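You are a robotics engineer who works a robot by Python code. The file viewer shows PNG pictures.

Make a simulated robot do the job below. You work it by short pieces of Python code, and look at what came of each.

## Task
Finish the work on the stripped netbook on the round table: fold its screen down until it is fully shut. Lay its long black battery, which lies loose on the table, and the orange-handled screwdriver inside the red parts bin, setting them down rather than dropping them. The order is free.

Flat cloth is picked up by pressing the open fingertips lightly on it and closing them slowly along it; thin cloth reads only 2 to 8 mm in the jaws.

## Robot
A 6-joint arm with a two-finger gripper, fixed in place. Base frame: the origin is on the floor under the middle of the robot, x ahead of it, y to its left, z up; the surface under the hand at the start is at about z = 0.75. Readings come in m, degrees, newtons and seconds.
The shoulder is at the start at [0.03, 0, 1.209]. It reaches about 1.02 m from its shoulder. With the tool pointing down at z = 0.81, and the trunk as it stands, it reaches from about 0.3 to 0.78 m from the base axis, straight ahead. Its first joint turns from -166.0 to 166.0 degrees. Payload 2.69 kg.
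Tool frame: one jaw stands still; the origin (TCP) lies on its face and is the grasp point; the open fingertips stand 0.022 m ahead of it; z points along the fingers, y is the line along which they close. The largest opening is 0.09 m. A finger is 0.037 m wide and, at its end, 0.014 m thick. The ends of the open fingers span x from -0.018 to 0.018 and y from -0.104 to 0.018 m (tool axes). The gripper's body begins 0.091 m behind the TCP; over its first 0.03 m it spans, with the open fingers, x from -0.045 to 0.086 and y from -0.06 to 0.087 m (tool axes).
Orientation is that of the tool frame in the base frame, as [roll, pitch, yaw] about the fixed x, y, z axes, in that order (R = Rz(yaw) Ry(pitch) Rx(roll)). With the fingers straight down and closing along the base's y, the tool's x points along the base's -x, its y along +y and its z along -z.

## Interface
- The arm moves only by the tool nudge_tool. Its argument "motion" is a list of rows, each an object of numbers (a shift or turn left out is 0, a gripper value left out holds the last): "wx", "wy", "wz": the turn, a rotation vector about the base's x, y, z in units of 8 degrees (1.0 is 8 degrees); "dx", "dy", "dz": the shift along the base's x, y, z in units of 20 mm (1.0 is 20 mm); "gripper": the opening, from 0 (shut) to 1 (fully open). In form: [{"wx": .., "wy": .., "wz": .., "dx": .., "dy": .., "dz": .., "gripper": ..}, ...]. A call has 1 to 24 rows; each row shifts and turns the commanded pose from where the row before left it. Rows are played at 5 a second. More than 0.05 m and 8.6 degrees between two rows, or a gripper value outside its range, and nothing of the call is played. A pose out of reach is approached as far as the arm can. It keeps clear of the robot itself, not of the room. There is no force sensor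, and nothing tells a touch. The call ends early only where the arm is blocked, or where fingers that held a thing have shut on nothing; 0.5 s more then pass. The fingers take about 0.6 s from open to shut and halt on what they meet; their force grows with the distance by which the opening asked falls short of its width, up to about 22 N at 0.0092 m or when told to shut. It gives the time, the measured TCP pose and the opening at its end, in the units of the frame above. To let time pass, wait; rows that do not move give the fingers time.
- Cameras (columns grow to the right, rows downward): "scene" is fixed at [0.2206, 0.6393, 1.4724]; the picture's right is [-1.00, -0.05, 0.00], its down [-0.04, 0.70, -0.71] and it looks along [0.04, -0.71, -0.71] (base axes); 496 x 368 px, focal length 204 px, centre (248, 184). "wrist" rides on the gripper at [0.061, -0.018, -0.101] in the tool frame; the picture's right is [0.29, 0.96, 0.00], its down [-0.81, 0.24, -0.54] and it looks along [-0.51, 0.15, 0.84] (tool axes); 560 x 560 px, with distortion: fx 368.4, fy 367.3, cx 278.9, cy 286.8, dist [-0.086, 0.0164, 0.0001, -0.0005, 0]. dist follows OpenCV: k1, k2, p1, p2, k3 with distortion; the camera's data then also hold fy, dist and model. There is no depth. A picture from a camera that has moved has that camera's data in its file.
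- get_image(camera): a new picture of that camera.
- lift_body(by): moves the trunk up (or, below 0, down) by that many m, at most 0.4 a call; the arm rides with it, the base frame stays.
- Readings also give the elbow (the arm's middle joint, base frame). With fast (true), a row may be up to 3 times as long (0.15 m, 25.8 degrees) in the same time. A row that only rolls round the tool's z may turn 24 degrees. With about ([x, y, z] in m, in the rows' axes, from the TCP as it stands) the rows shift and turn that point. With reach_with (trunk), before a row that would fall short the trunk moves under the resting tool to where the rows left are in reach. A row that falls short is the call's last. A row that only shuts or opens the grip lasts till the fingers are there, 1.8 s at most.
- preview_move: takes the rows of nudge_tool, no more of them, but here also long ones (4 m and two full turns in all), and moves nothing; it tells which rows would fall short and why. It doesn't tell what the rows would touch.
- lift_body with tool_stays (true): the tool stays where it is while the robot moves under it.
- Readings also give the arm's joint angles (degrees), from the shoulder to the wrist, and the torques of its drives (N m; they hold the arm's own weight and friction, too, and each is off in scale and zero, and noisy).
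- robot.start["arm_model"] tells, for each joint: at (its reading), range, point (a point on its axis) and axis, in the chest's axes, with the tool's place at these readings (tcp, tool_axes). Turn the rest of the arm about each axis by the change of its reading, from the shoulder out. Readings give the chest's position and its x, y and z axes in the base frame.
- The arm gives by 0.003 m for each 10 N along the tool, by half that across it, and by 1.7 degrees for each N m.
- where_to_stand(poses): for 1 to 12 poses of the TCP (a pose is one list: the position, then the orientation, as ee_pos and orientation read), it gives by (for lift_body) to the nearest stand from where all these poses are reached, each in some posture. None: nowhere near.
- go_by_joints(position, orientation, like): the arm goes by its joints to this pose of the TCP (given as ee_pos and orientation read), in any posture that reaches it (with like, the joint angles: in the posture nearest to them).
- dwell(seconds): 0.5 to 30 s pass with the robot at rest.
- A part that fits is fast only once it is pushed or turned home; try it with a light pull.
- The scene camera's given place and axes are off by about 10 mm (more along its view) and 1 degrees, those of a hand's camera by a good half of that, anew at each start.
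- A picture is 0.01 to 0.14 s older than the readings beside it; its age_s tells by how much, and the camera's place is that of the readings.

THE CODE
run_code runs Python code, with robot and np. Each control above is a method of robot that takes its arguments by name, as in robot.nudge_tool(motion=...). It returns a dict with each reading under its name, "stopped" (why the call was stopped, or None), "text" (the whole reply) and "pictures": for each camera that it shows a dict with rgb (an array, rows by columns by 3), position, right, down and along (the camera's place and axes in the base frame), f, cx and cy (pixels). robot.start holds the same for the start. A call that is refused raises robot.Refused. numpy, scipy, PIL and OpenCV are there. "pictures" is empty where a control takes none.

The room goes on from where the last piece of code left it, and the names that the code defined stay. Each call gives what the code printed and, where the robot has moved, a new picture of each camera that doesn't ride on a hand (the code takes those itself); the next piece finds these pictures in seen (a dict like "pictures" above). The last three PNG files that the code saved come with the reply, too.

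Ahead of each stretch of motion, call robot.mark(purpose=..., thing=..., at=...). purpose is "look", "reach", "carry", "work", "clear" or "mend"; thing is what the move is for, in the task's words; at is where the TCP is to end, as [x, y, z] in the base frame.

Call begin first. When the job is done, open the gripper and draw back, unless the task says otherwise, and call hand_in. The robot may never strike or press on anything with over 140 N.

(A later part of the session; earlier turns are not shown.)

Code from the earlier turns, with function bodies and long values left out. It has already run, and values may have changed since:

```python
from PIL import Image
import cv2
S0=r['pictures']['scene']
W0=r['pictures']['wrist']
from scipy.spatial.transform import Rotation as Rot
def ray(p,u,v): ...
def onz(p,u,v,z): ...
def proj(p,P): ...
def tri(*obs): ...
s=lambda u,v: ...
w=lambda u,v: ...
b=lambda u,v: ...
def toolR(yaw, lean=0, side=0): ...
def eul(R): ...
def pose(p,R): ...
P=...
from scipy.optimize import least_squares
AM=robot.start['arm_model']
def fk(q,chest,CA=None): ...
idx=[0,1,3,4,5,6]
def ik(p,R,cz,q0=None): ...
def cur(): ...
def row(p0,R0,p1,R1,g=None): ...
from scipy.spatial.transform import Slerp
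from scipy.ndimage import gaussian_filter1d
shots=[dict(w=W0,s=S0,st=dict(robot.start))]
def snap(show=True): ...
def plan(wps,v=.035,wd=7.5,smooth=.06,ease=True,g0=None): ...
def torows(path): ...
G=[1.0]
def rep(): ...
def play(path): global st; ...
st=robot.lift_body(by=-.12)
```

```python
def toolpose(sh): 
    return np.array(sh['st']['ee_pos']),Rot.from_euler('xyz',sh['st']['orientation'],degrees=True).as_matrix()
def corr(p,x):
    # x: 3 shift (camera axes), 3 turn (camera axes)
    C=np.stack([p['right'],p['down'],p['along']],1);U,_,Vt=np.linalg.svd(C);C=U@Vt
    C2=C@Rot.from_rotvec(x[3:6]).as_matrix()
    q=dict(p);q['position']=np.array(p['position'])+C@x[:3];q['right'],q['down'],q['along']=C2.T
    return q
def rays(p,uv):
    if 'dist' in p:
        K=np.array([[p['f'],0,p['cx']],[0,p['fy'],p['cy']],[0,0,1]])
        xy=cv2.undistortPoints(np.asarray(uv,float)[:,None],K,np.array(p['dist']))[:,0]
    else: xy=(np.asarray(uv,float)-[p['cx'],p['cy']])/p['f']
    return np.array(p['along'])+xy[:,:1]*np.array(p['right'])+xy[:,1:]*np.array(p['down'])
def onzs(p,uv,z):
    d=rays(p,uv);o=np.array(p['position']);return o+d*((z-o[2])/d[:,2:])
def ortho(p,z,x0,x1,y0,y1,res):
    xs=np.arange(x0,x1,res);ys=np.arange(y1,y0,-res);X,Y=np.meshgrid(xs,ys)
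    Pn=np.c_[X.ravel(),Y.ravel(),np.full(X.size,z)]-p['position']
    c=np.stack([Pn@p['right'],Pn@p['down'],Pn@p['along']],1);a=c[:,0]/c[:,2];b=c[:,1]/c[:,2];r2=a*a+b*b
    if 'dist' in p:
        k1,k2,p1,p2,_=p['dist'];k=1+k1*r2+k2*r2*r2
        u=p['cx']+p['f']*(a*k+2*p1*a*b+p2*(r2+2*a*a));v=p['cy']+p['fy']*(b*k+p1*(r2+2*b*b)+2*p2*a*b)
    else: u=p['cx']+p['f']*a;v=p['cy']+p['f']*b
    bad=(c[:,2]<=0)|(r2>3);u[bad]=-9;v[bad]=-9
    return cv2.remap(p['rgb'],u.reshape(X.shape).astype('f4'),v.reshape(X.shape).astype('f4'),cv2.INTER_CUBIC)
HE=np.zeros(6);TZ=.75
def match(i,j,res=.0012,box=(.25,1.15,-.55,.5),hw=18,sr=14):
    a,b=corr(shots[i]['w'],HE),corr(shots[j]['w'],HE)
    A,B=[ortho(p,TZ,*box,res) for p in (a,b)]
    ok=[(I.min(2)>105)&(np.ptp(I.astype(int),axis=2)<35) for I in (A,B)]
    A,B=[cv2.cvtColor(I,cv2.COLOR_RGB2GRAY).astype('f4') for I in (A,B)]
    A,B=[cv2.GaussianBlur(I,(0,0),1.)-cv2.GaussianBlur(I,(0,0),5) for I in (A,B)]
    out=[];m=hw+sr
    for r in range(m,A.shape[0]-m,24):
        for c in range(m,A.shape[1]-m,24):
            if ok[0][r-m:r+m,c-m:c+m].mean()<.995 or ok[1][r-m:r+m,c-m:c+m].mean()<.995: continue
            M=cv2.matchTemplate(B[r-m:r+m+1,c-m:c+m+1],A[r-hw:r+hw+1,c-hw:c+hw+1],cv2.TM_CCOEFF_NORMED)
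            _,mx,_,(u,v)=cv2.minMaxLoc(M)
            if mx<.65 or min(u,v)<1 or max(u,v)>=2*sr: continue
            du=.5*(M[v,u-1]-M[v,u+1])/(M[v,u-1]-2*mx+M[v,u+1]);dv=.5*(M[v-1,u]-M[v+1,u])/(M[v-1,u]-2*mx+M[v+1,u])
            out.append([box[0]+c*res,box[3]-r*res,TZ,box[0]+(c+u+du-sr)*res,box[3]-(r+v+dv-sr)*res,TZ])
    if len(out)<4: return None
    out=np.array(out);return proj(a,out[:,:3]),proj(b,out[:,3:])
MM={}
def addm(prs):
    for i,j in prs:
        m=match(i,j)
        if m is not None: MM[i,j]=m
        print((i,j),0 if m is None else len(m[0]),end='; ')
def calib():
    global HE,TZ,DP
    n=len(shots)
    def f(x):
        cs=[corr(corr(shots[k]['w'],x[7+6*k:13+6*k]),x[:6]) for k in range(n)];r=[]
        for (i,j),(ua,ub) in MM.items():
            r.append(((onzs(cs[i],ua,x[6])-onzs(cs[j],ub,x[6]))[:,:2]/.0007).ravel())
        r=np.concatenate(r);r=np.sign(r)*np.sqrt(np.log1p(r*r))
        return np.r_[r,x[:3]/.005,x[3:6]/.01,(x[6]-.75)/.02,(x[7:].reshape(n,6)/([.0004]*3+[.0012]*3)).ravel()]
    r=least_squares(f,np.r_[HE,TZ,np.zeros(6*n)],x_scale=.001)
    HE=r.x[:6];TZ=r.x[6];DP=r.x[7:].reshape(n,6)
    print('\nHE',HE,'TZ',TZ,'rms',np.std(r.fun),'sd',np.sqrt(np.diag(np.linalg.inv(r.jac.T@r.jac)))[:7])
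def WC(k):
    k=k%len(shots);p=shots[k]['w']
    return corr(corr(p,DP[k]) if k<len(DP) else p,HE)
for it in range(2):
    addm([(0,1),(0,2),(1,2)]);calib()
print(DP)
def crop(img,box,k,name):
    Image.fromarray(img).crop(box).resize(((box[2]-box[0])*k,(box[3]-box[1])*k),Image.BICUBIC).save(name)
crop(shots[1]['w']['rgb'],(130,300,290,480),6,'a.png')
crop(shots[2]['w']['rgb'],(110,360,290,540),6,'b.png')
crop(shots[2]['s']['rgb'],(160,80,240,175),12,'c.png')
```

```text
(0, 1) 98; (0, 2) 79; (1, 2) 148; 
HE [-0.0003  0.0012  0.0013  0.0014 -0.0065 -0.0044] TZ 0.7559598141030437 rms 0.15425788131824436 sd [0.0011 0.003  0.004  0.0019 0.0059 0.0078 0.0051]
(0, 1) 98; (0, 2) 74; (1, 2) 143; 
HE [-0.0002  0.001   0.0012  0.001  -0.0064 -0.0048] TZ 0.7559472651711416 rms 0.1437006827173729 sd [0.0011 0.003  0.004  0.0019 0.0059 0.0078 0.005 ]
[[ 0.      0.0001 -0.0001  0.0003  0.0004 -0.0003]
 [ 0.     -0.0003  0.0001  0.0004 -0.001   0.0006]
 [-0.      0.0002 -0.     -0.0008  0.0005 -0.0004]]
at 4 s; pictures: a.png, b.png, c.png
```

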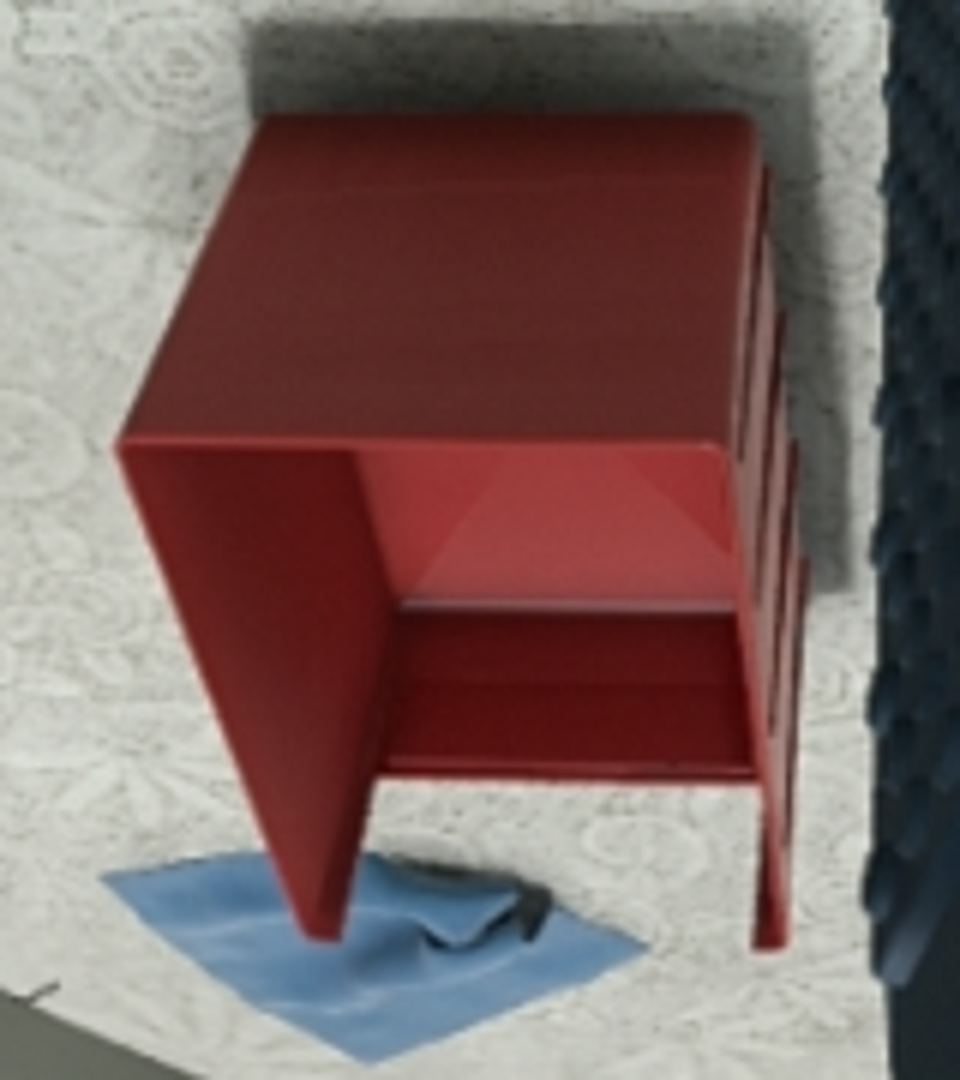

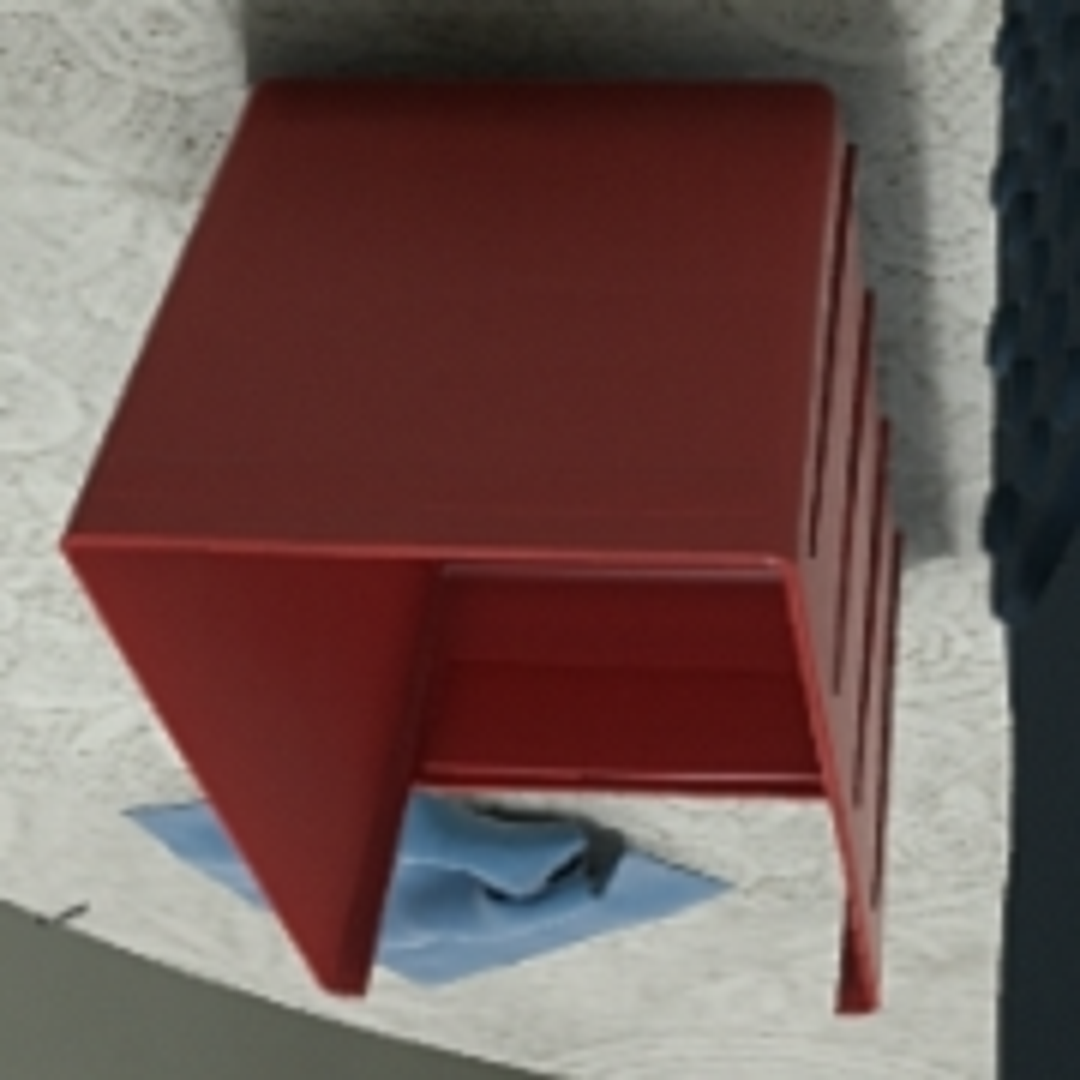

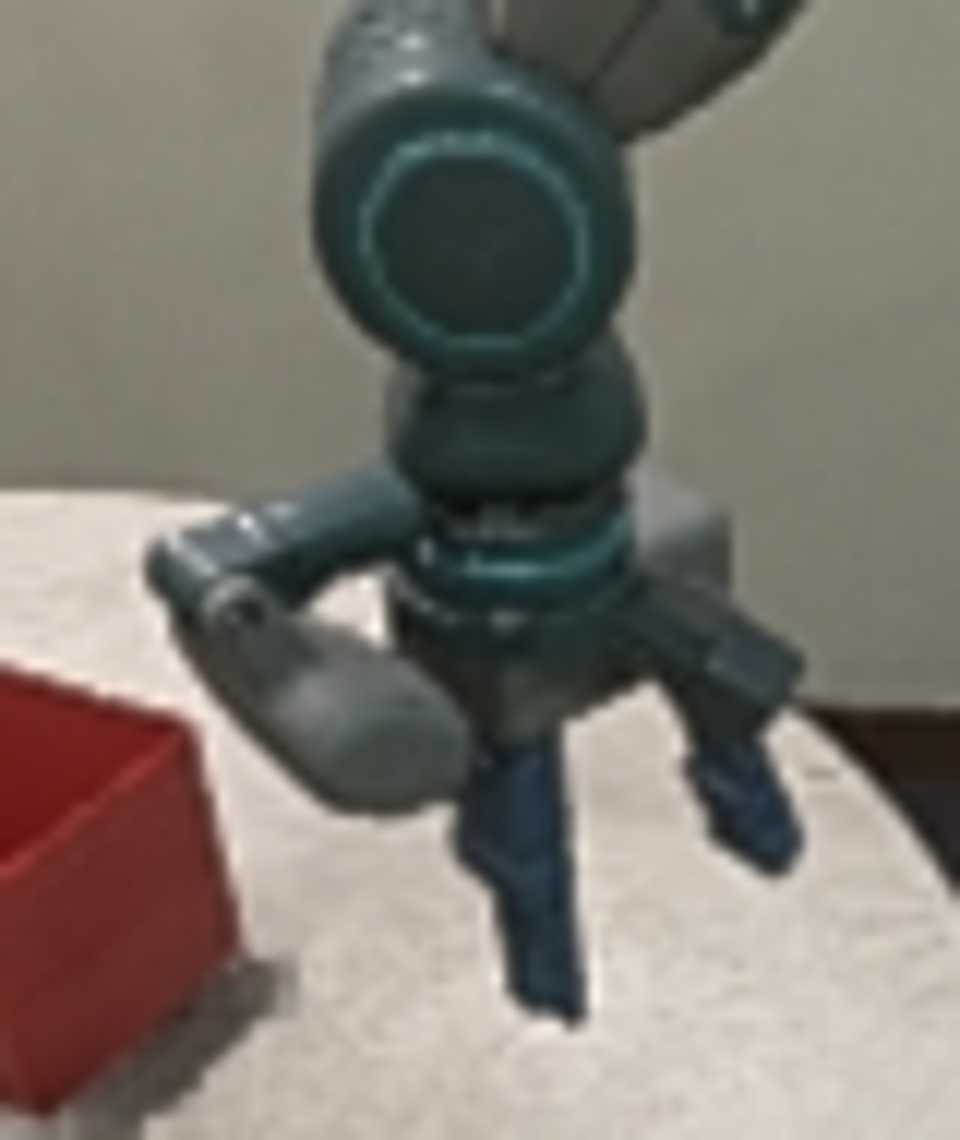

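```python
A=lambda u,v:(WC(1),u/6+130-.5,v/6+300-.5)
B=lambda u,v:(WC(2),u/6+110-.5,v/6+360-.5)
Wk=lambda k,u,v:(WC(k),u/2-.5,v/2-.5)
binpts={'rearR bot':((265,115),(259,80)),'rearL bot':((752,116),(833,88)),'rearR top':((118,444),(62,544)),'rearL top':((726,448),(795,562)),'frontR top':((308,939),(328,993)),'frontL top':((785,948),(878,1011)),'floor R':((398,607),(440,572)),'lipR':((378,778),(414,786)),'kinkR':((392,682),(440,660)),'cloth':((100,879),(120,811)),'cloth2':((650,946),(733,884))}
BP={}
for n,(a,b_) in binpts.items():
    BP[n],e=tri(A(*a),B(*b_));print(n,BP[n],e,onz(*A(*a),TZ))
SD={}
for n,o in {'tip':((563,71),(616,35),(628,26)),'neck':((426,64),(494,136),(466,162)),'butt':((252,56),(361,247),(295,308)),'brush tip':((514,282),(698,265),(733,325))}.items():
    SD[n],e=tri(*[Wk(k,*o[k]) for k in range(3)]);print(n,SD[n],e)
print(np.linalg.norm(SD['tip']-SD['neck']),np.linalg.norm(SD['tip']-SD['butt']))
print(tri(Wk(0,81,567),A(726,448),B(795,562)))
p,R=toolpose(shots[2])
print(proj(WC(2),p+(R@np.array([[.018,0,.022],[.0125,0,.022],[-.0125,0,.022],[-.018,0,.022],[0,0,0]]).T).T)*2+1)
for uv in [(612,455),(556,598),(652,750),(555,925)]:
    o,d=ray(*Wk(2,*uv));o=R.T@(o-p);d=R.T@d;print(o-d*o[1]/d[1])
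O=[ortho(WC(k),TZ+.012,.28,.52,-.14,.14,.0004) for k in (0,2)]
Image.fromarray(np.hstack(O)).save('a.png')
crop(shots[0]['w']['rgb'],(85,290,185,400),10,'b.png')
```

```text
rearR bot [ 0.6311 -0.2639  0.7597] [0.0003, 0.0003] [ 0.6337 -0.2665  0.7559]
rearL bot [ 0.6833 -0.135   0.7588] [0.0001, 0.0001] [ 0.6855 -0.1364  0.7559]
rearR top [ 0.6285 -0.2677  0.8818] [0.0, 0.0] [ 0.7383 -0.3926  0.7559]
rearL top [ 0.6831 -0.131   0.8804] [0.0002, 0.0002] [ 0.8107 -0.2051  0.7559]
frontR top [ 0.8437 -0.3516  0.8808] [0.0, 0.0] [ 1.0303 -0.5057  0.7559]
frontL top [ 0.8978 -0.2151  0.8801] [0.0004, 0.0004] [ 1.1021 -0.3193  0.7559]
floor R [ 0.8374 -0.3425  0.7639] [0.0001, 0.0001] [ 0.846  -0.3497  0.7559]
lipR [ 0.8471 -0.3417  0.8247] [0.0001, 0.0001] [ 0.936  -0.4131  0.7559]
kinkR [ 0.8517 -0.3477  0.7837] [0.0011, 0.0011] [ 0.8839 -0.3751  0.7559]
cloth [ 0.9613 -0.5635  0.7561] [0.001, 0.001] [ 0.9622 -0.5631  0.7559]
cloth2 [ 1.0807 -0.3709  0.7566] [0.0002, 0.0002] [ 1.0818 -0.3713  0.7559]
tip [0.3238 0.0945 0.7679] [0.0005, 0.0005, 0.0001]
neck [0.3427 0.0154 0.7644] [0.0002, 0.0001, 0.0003]
butt [ 0.3652 -0.0847  0.7667] [0.0016, 0.0016, 0.0001]
brush tip [0.4511 0.0985 0.7668] [0.0009, 0.0012, 0.0003]
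0.0813982523957593 0.1839152095957675
(array([ 0.6828, -0.1313,  0.8806]), [0.001, 0.0003, 0.0007])
[[603.4521 425.0995]
 [593.6595 452.8433]
 [553.7394 565.9752]
 [545.8775 588.2618]
 [573.4064 574.866 ]]
[0.0199 0.     0.0045]
[-0.0102  0.      0.0076]
[ 0.0206  0.     -0.0577]
[-0.0072  0.     -0.057 ]
at 4 s; pictures: a.png, b.png
```

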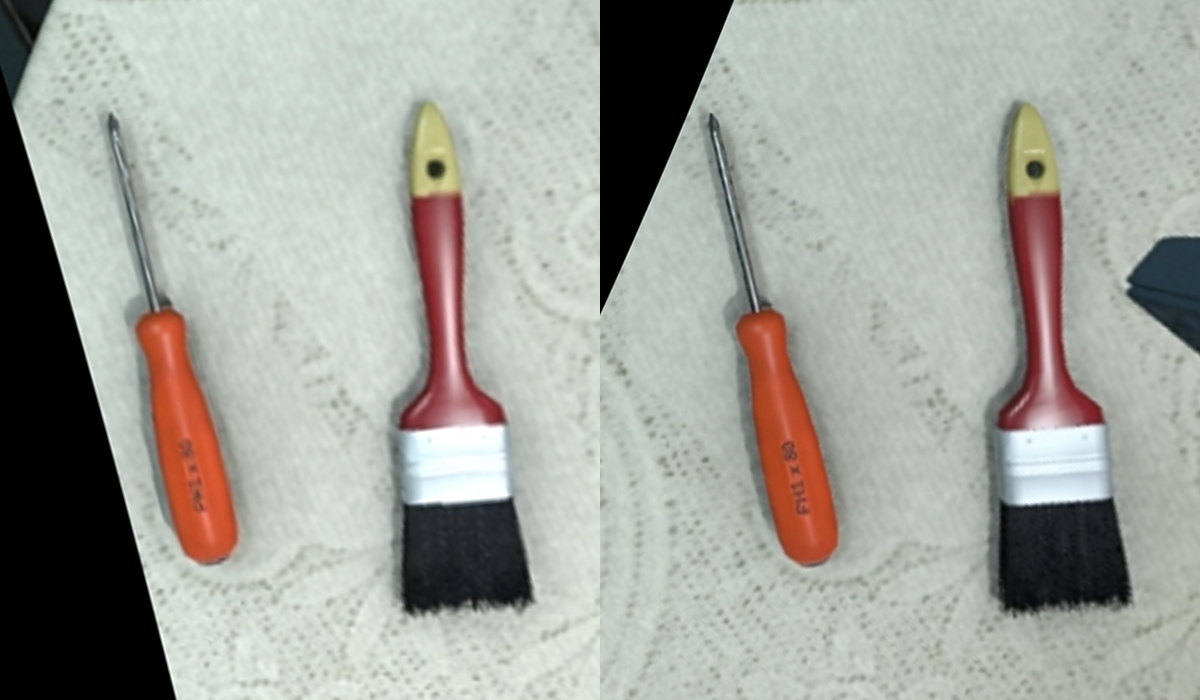

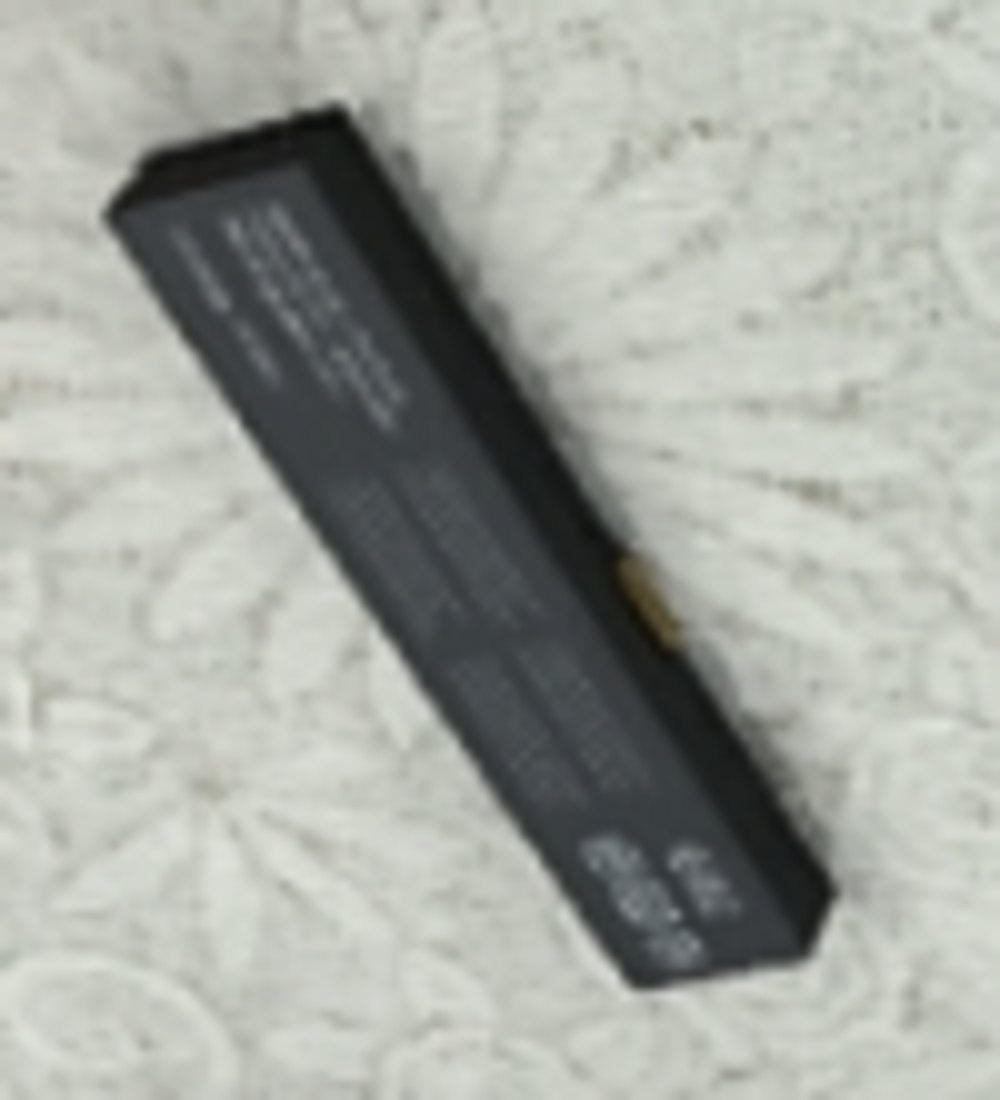

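```python
pts=[(SD['tip'],s(1131,551)),(SD['butt'],s(1112,408)),(SD['neck'],s(1122,486)),(SD['brush tip'],s(987,551)),
(BP['rearL top'],b(685,488)),(BP['rearR top'],b(912,300)),(BP['frontL top'],b(262,325)),(BP['frontR top'],b(508,182)),(BP['rearL bot'],b(770,694)),(BP['rearR bot'],b(960,528)),(BP['cloth'],b(215,183)),(BP['cloth2'],b(155,358)),(BP['lipR'],b(545,295)),
(onz(*Wk(0,409,847),TZ+.003),s(245,572)),]
pts=pts[:-1]
X=np.array([p[0] for p in pts]);U=np.array([p[1][1:] for p in pts])
r=least_squares(lambda x:np.r_[(proj(corr(S0,x),X)-U).ravel()/.5,x[:3]/.012,x[3:]/.018],np.zeros(6));SE=r.x;print(SE,(proj(corr(S0,SE),X)-U).round(1).tolist())
SC=lambda k:corr(shots[k]['s'],SE)
def handcrop(k,name,marks=(),K=12,half=45):
    p,R=toolpose(shots[k]);c=proj(SC(k),p+R@[0,.02,-.09])[0].astype(int)
    box=(c[0]-half,c[1]-half,c[0]+half,c[1]+half)
    I=np.array(Image.fromarray(shots[k]['s']['rgb']).crop(box).resize((2*half*K,)*2,Image.BICUBIC))
    I=(255*(I/255.)**.7).astype(np.uint8)
    for m in marks:
        u=(proj(SC(k),p+R@m)[0]-box[:2]+.5)*K;cv2.circle(I,tuple(int(v) for v in u),4,(255,255,0),-1)
    Image.fromarray(I).save(name);print(k,box)
    return lambda u,v:(box[0]+u/K-.5,box[1]+v/K-.5)
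mk=[[.0125,0,.022],[-.0125,0,.022],[0,0,0],[.061,-.018,-.101],[0,0,-.091],[0,0,-.238],[.045,.087,-.121],[-.045,.087,-.121],[.045,.087,-.091],[-.045,.087,-.091]]
HC=[handcrop(k,'h%d.png'%k,mk) for k in range(3)]
```

```text
[-0.0893 -0.0301 -0.0881 -0.0264  0.1191 -0.0053] [[1.2, -1.3], [-1.2, 0.2], [-0.1, -0.7], [2.8, -1.4], [0.5, 0.8], [-1.1, 1.1], [-2.4, 2.0], [-3.0, 0.3], [-1.3, 0.8], [-2.2, -0.1], [19.6, -1.6], [-7.0, -0.6], [-4.5, 0.2]]
0 (np.int64(152), np.int64(66), np.int64(242), np.int64(156))
1 (np.int64(160), np.int64(71), np.int64(250), np.int64(161))
2 (np.int64(162), np.int64(101), np.int64(252), np.int64(191))
at 4 s; pictures: h0.png, h1.png, h2.png
```

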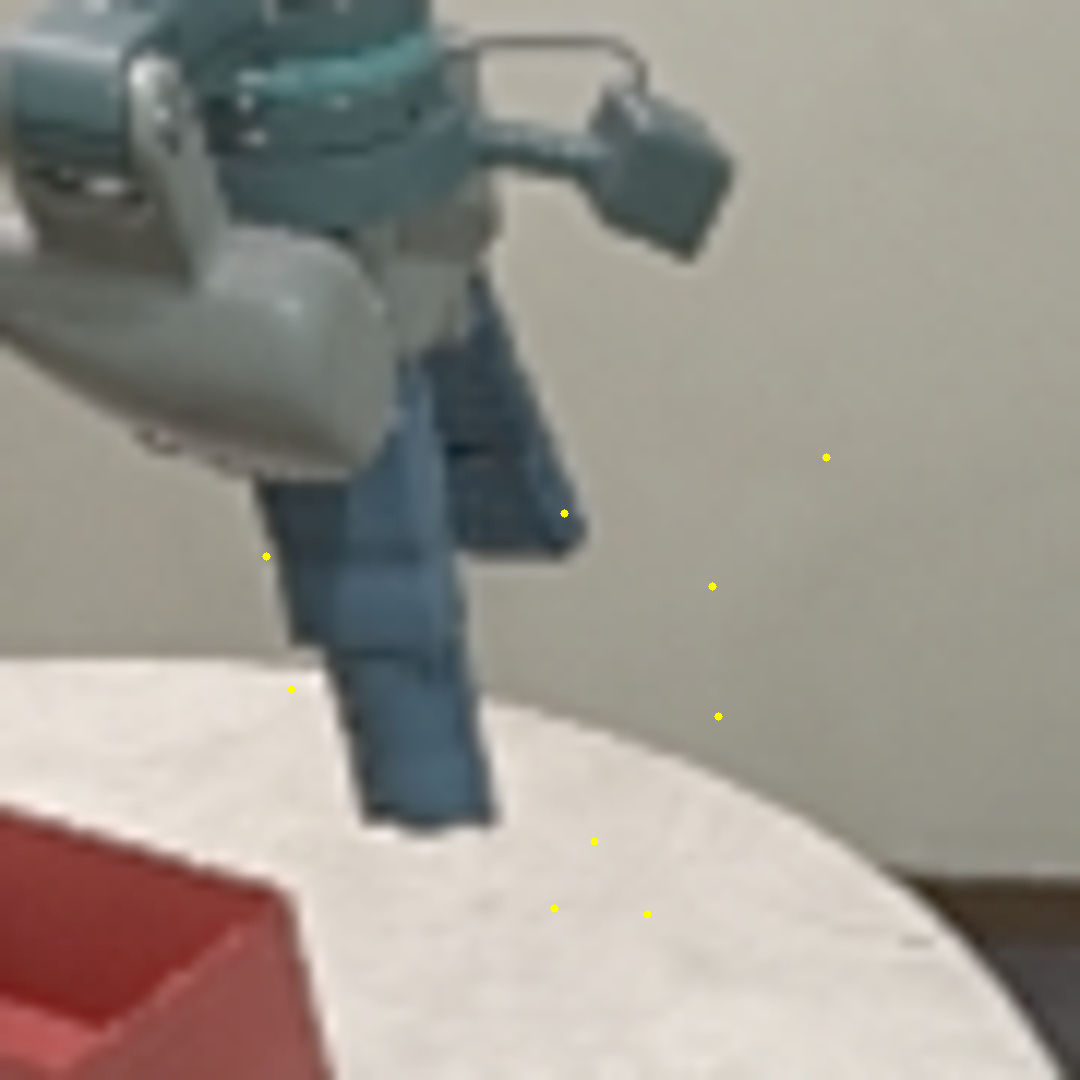

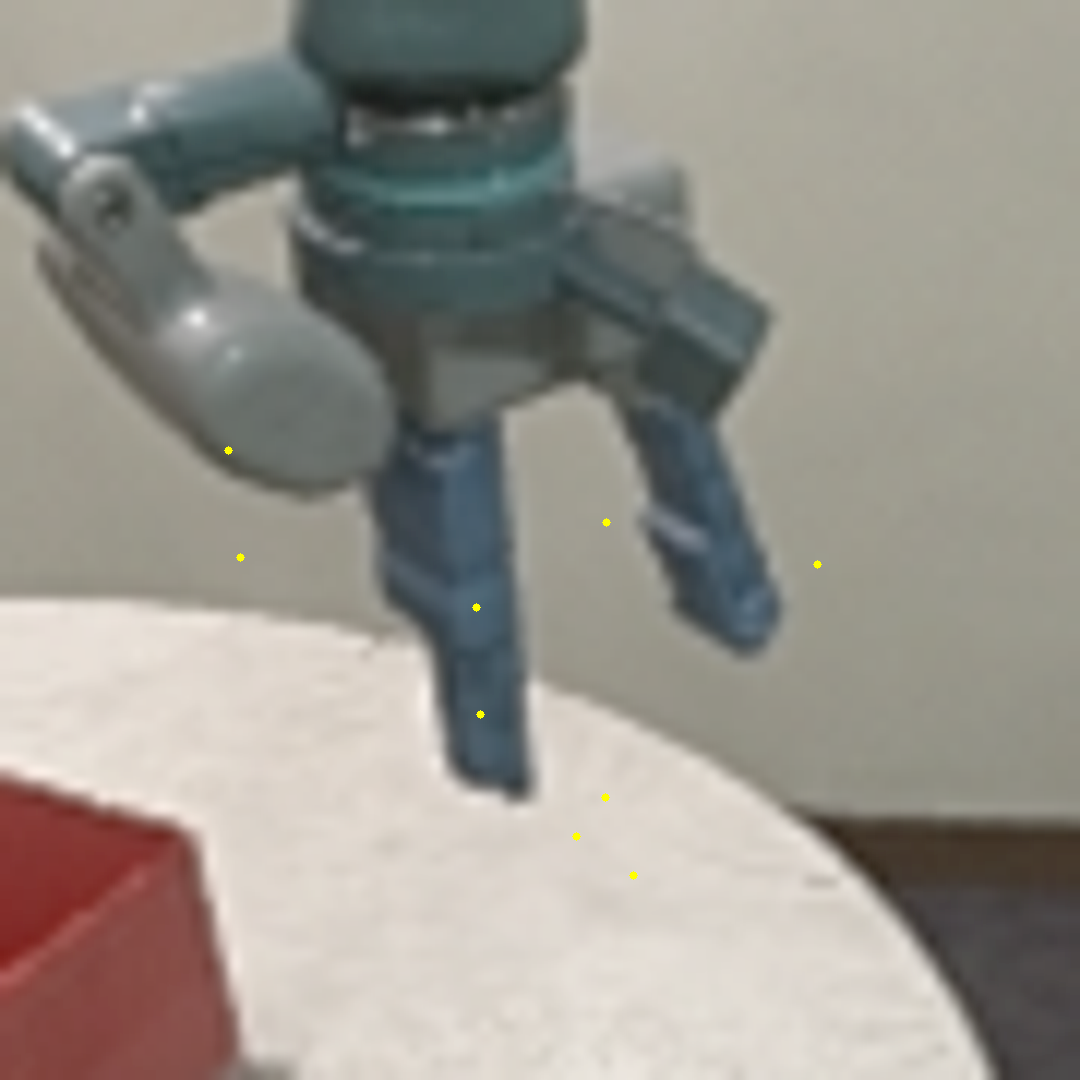

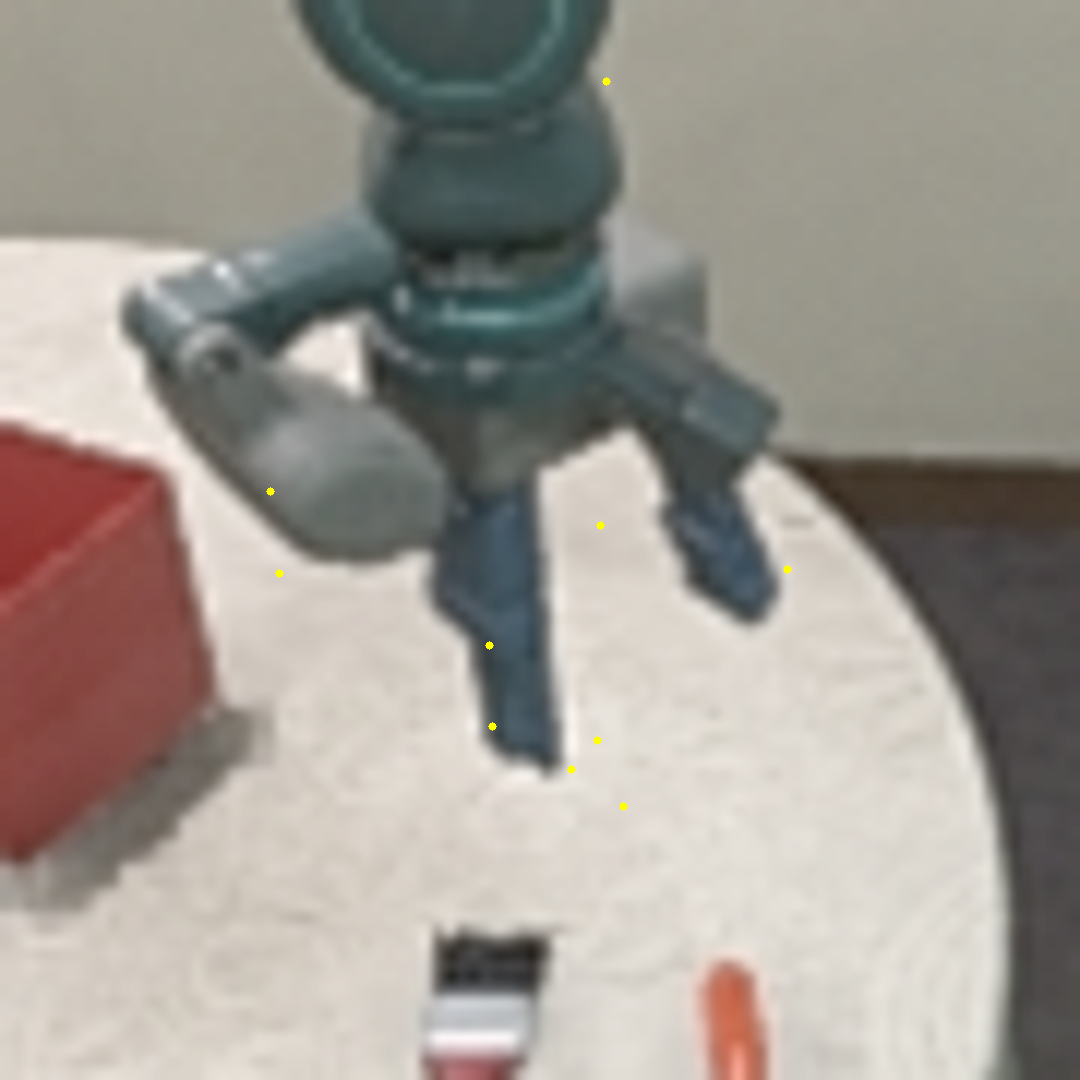

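```python
pts2=pts[:10]+[(BP['cloth2'],b(215,183))]
X=np.array([p[0] for p in pts2]);U=np.array([p[1][1:] for p in pts2])
HC0=list(HC)
tipobs=[(0,0,HC0[0](494,824)),(0,1,HC0[0](365,824)),(1,0,HC0[1](528,797)),(2,0,HC0[2](558,772))]
def f(x):
    c=corr(S0,x[:6]);r=[((proj(c,X+[0,0,x[6]])-U)/.5).ravel()]
    for k,e,uv in tipobs:
        p,R=toolpose(shots[k]);r.append((proj(c,p+R@[x[7+e],.002,x[9]])[0]-uv)/.5)
    return np.r_[np.concatenate(r),x[:3]/.012,x[3:6]/.018,x[6]/.005,(x[7]-.018)/.003,(x[8]+.018)/.003,(x[9]-.022)/.01]
r=least_squares(f,np.r_[np.zeros(7),.018,-.018,.022]);SE=r.x[:6];print(r.x,r.fun.round(1))
HC=[handcrop(k,'h%d.png'%k,mk) for k in range(3)]
```

```text
[ 0.01   -0.0557 -0.0229 -0.0545  0.019  -0.0434 -0.0139  0.0162 -0.0159
  0.0061] [-2.7  2.9 -0.6  1.2 -1.9  1.8 -1.1 -0.2  1.5 -3.1  2.8 -3.2  2.2 -3.2
  3.6 -6.9  0.8 -3.   2.6 -5.1 -7.4 18.9  0.1  1.  -0.3 -0.7  1.   1.
 -0.5 -1.3  0.8 -4.6 -1.9 -3.   1.1 -2.4 -2.8 -0.6  0.7 -1.6]
0 (np.int64(133), np.int64(60), np.int64(223), np.int64(150))
1 (np.int64(148), np.int64(65), np.int64(238), np.int64(155))
2 (np.int64(153), np.int64(98), np.int64(243), np.int64(188))
at 4 s; pictures: h0.png, h1.png, h2.png
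```

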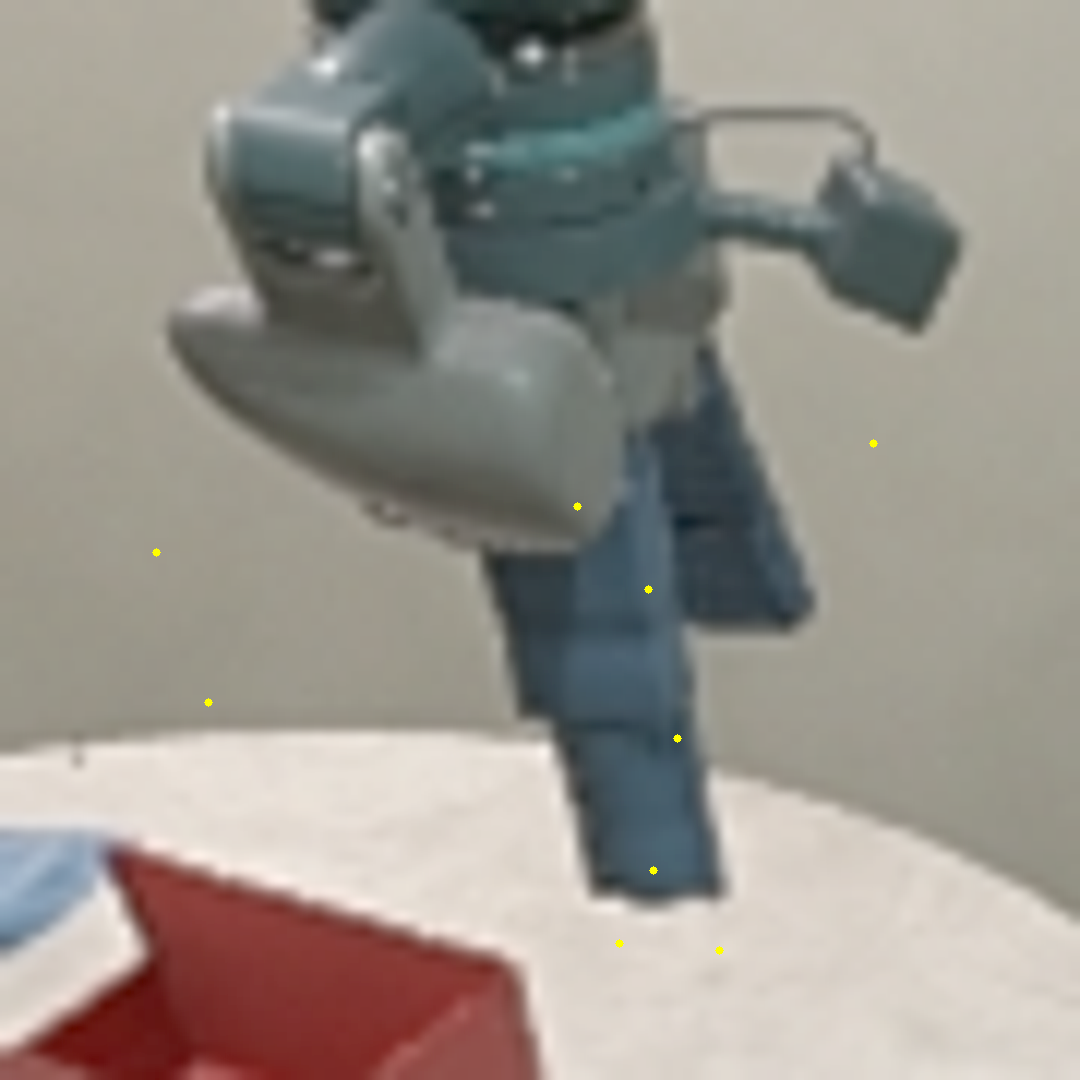

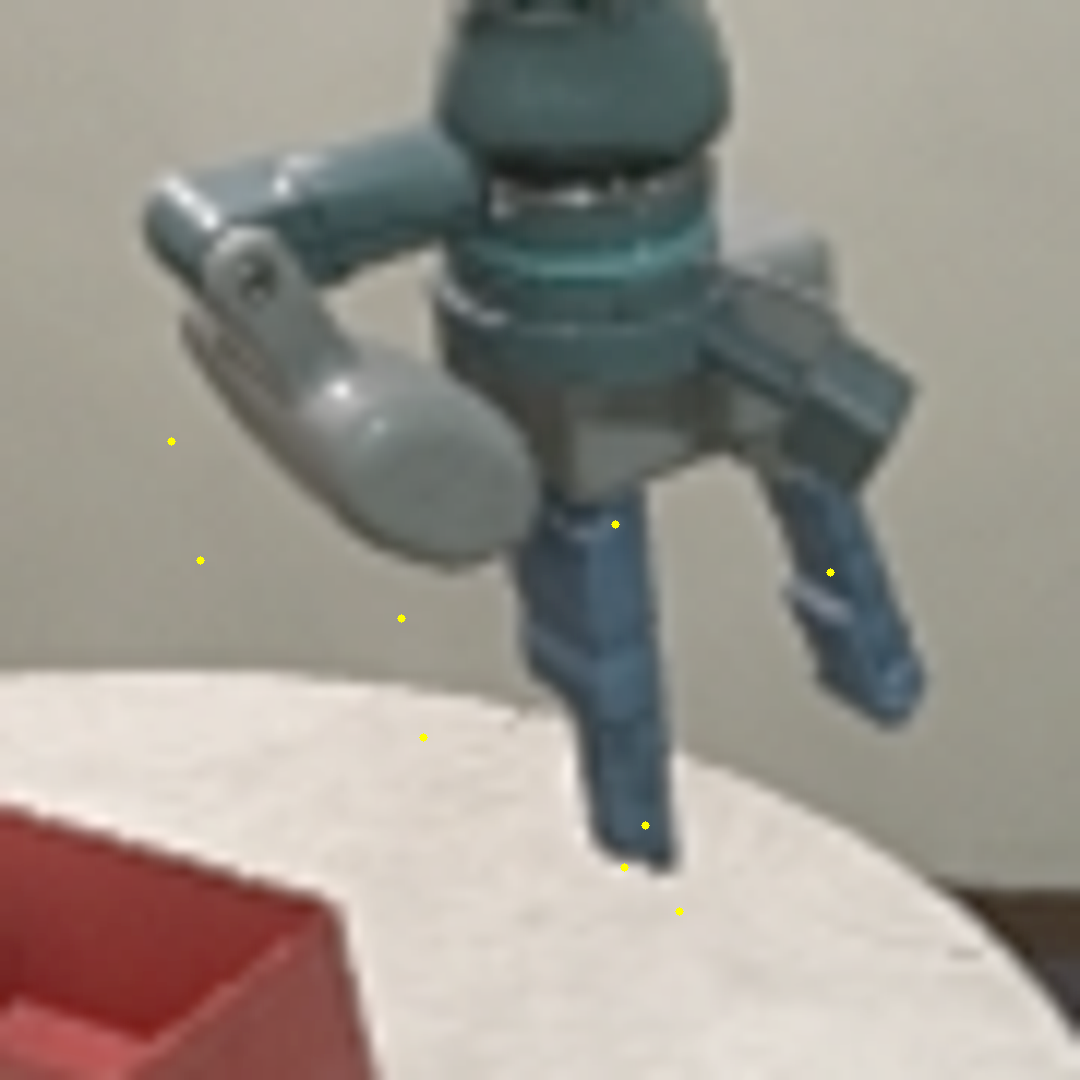

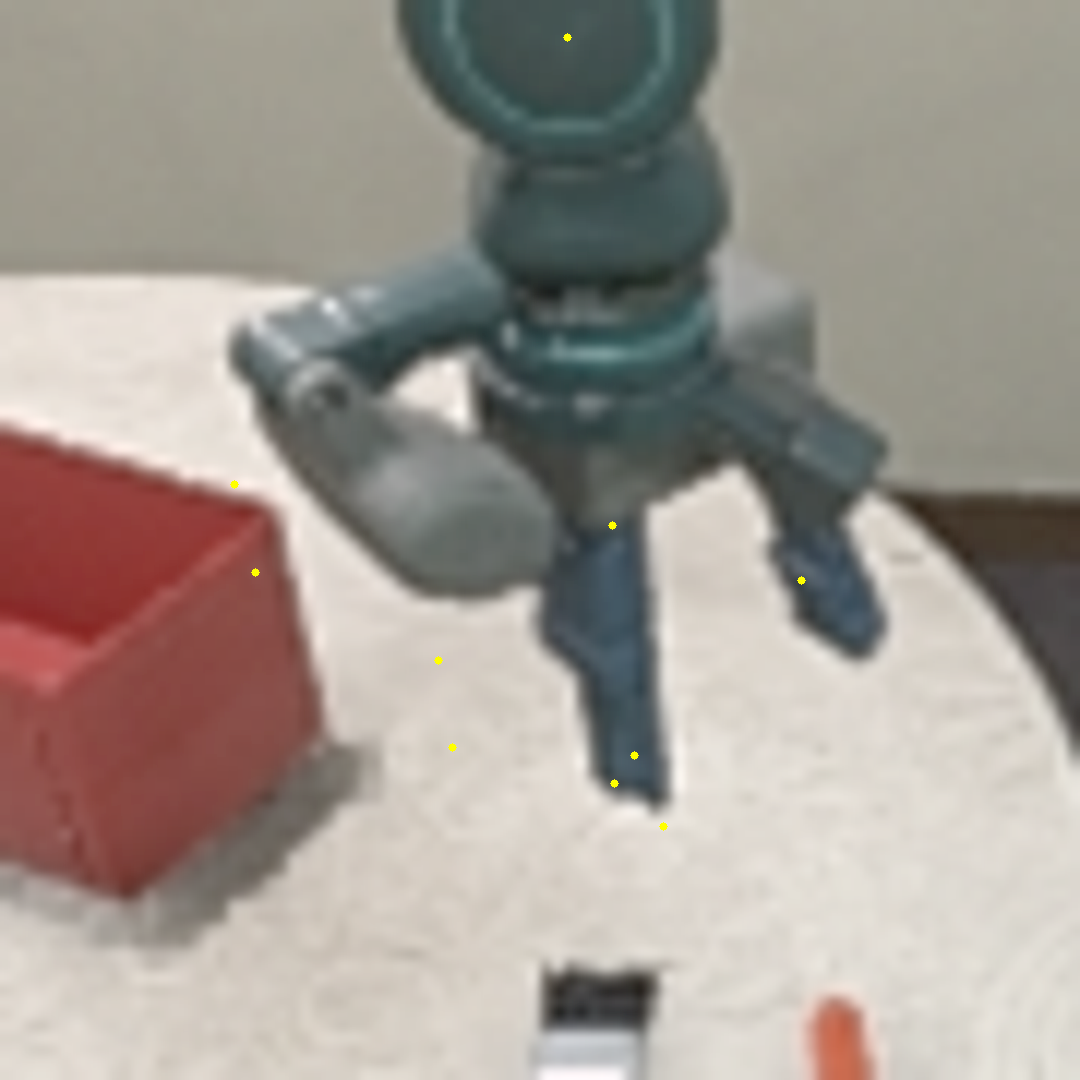

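```python
pts2=pts[:10]
X=np.array([p[0] for p in pts2]);U=np.array([p[1][1:] for p in pts2])
r=least_squares(f,np.r_[np.zeros(7),.018,-.018,.022]);SE=r.x[:6];print(r.x,r.fun.round(1),np.sqrt(np.diag(np.linalg.inv(r.jac.T@r.jac))))
print((proj(SC(0),[BP['cloth'],BP['cloth2']])-[100,115]+.5)*12)
HC=[handcrop(k,'h%d.png'%k,mk) for k in range(3)]
crop(shots[2]['w']['rgb'],(250,200,400,400),6,'a.png')
import os;os.remove('h2.png')
```

```text
[ 0.0058 -0.0066 -0.0142 -0.0062  0.0203 -0.0106 -0.0033  0.0142 -0.0176
  0.0221] [ 0.   0.3  0.1  0.4 -0.1  0.   0.  -0.9 -0.7 -1.1  0.5 -0.5 -0.8  2.4
  0.8 -0.6 -0.7  0.8  1.  -1.1 -0.1 -0.2 -0.  -1.1  0.4  1.3 -0.2  0.3
  0.5 -0.5 -1.2 -0.3  1.1 -0.6 -0.7 -1.3  0.1  0. ] [0.0033 0.0066 0.0053 0.0067 0.0037 0.0034 0.0044 0.0018 0.002  0.0048]
[[536.0008 166.6177]
 [150.7113 350.1348]]
0 (np.int64(132), np.int64(53), np.int64(222), np.int64(143))
1 (np.int64(147), np.int64(60), np.int64(237), np.int64(150))
2 (np.int64(153), np.int64(95), np.int64(243), np.int64(185))
at 4 s; pictures: h0.png, h1.png, a.png
```

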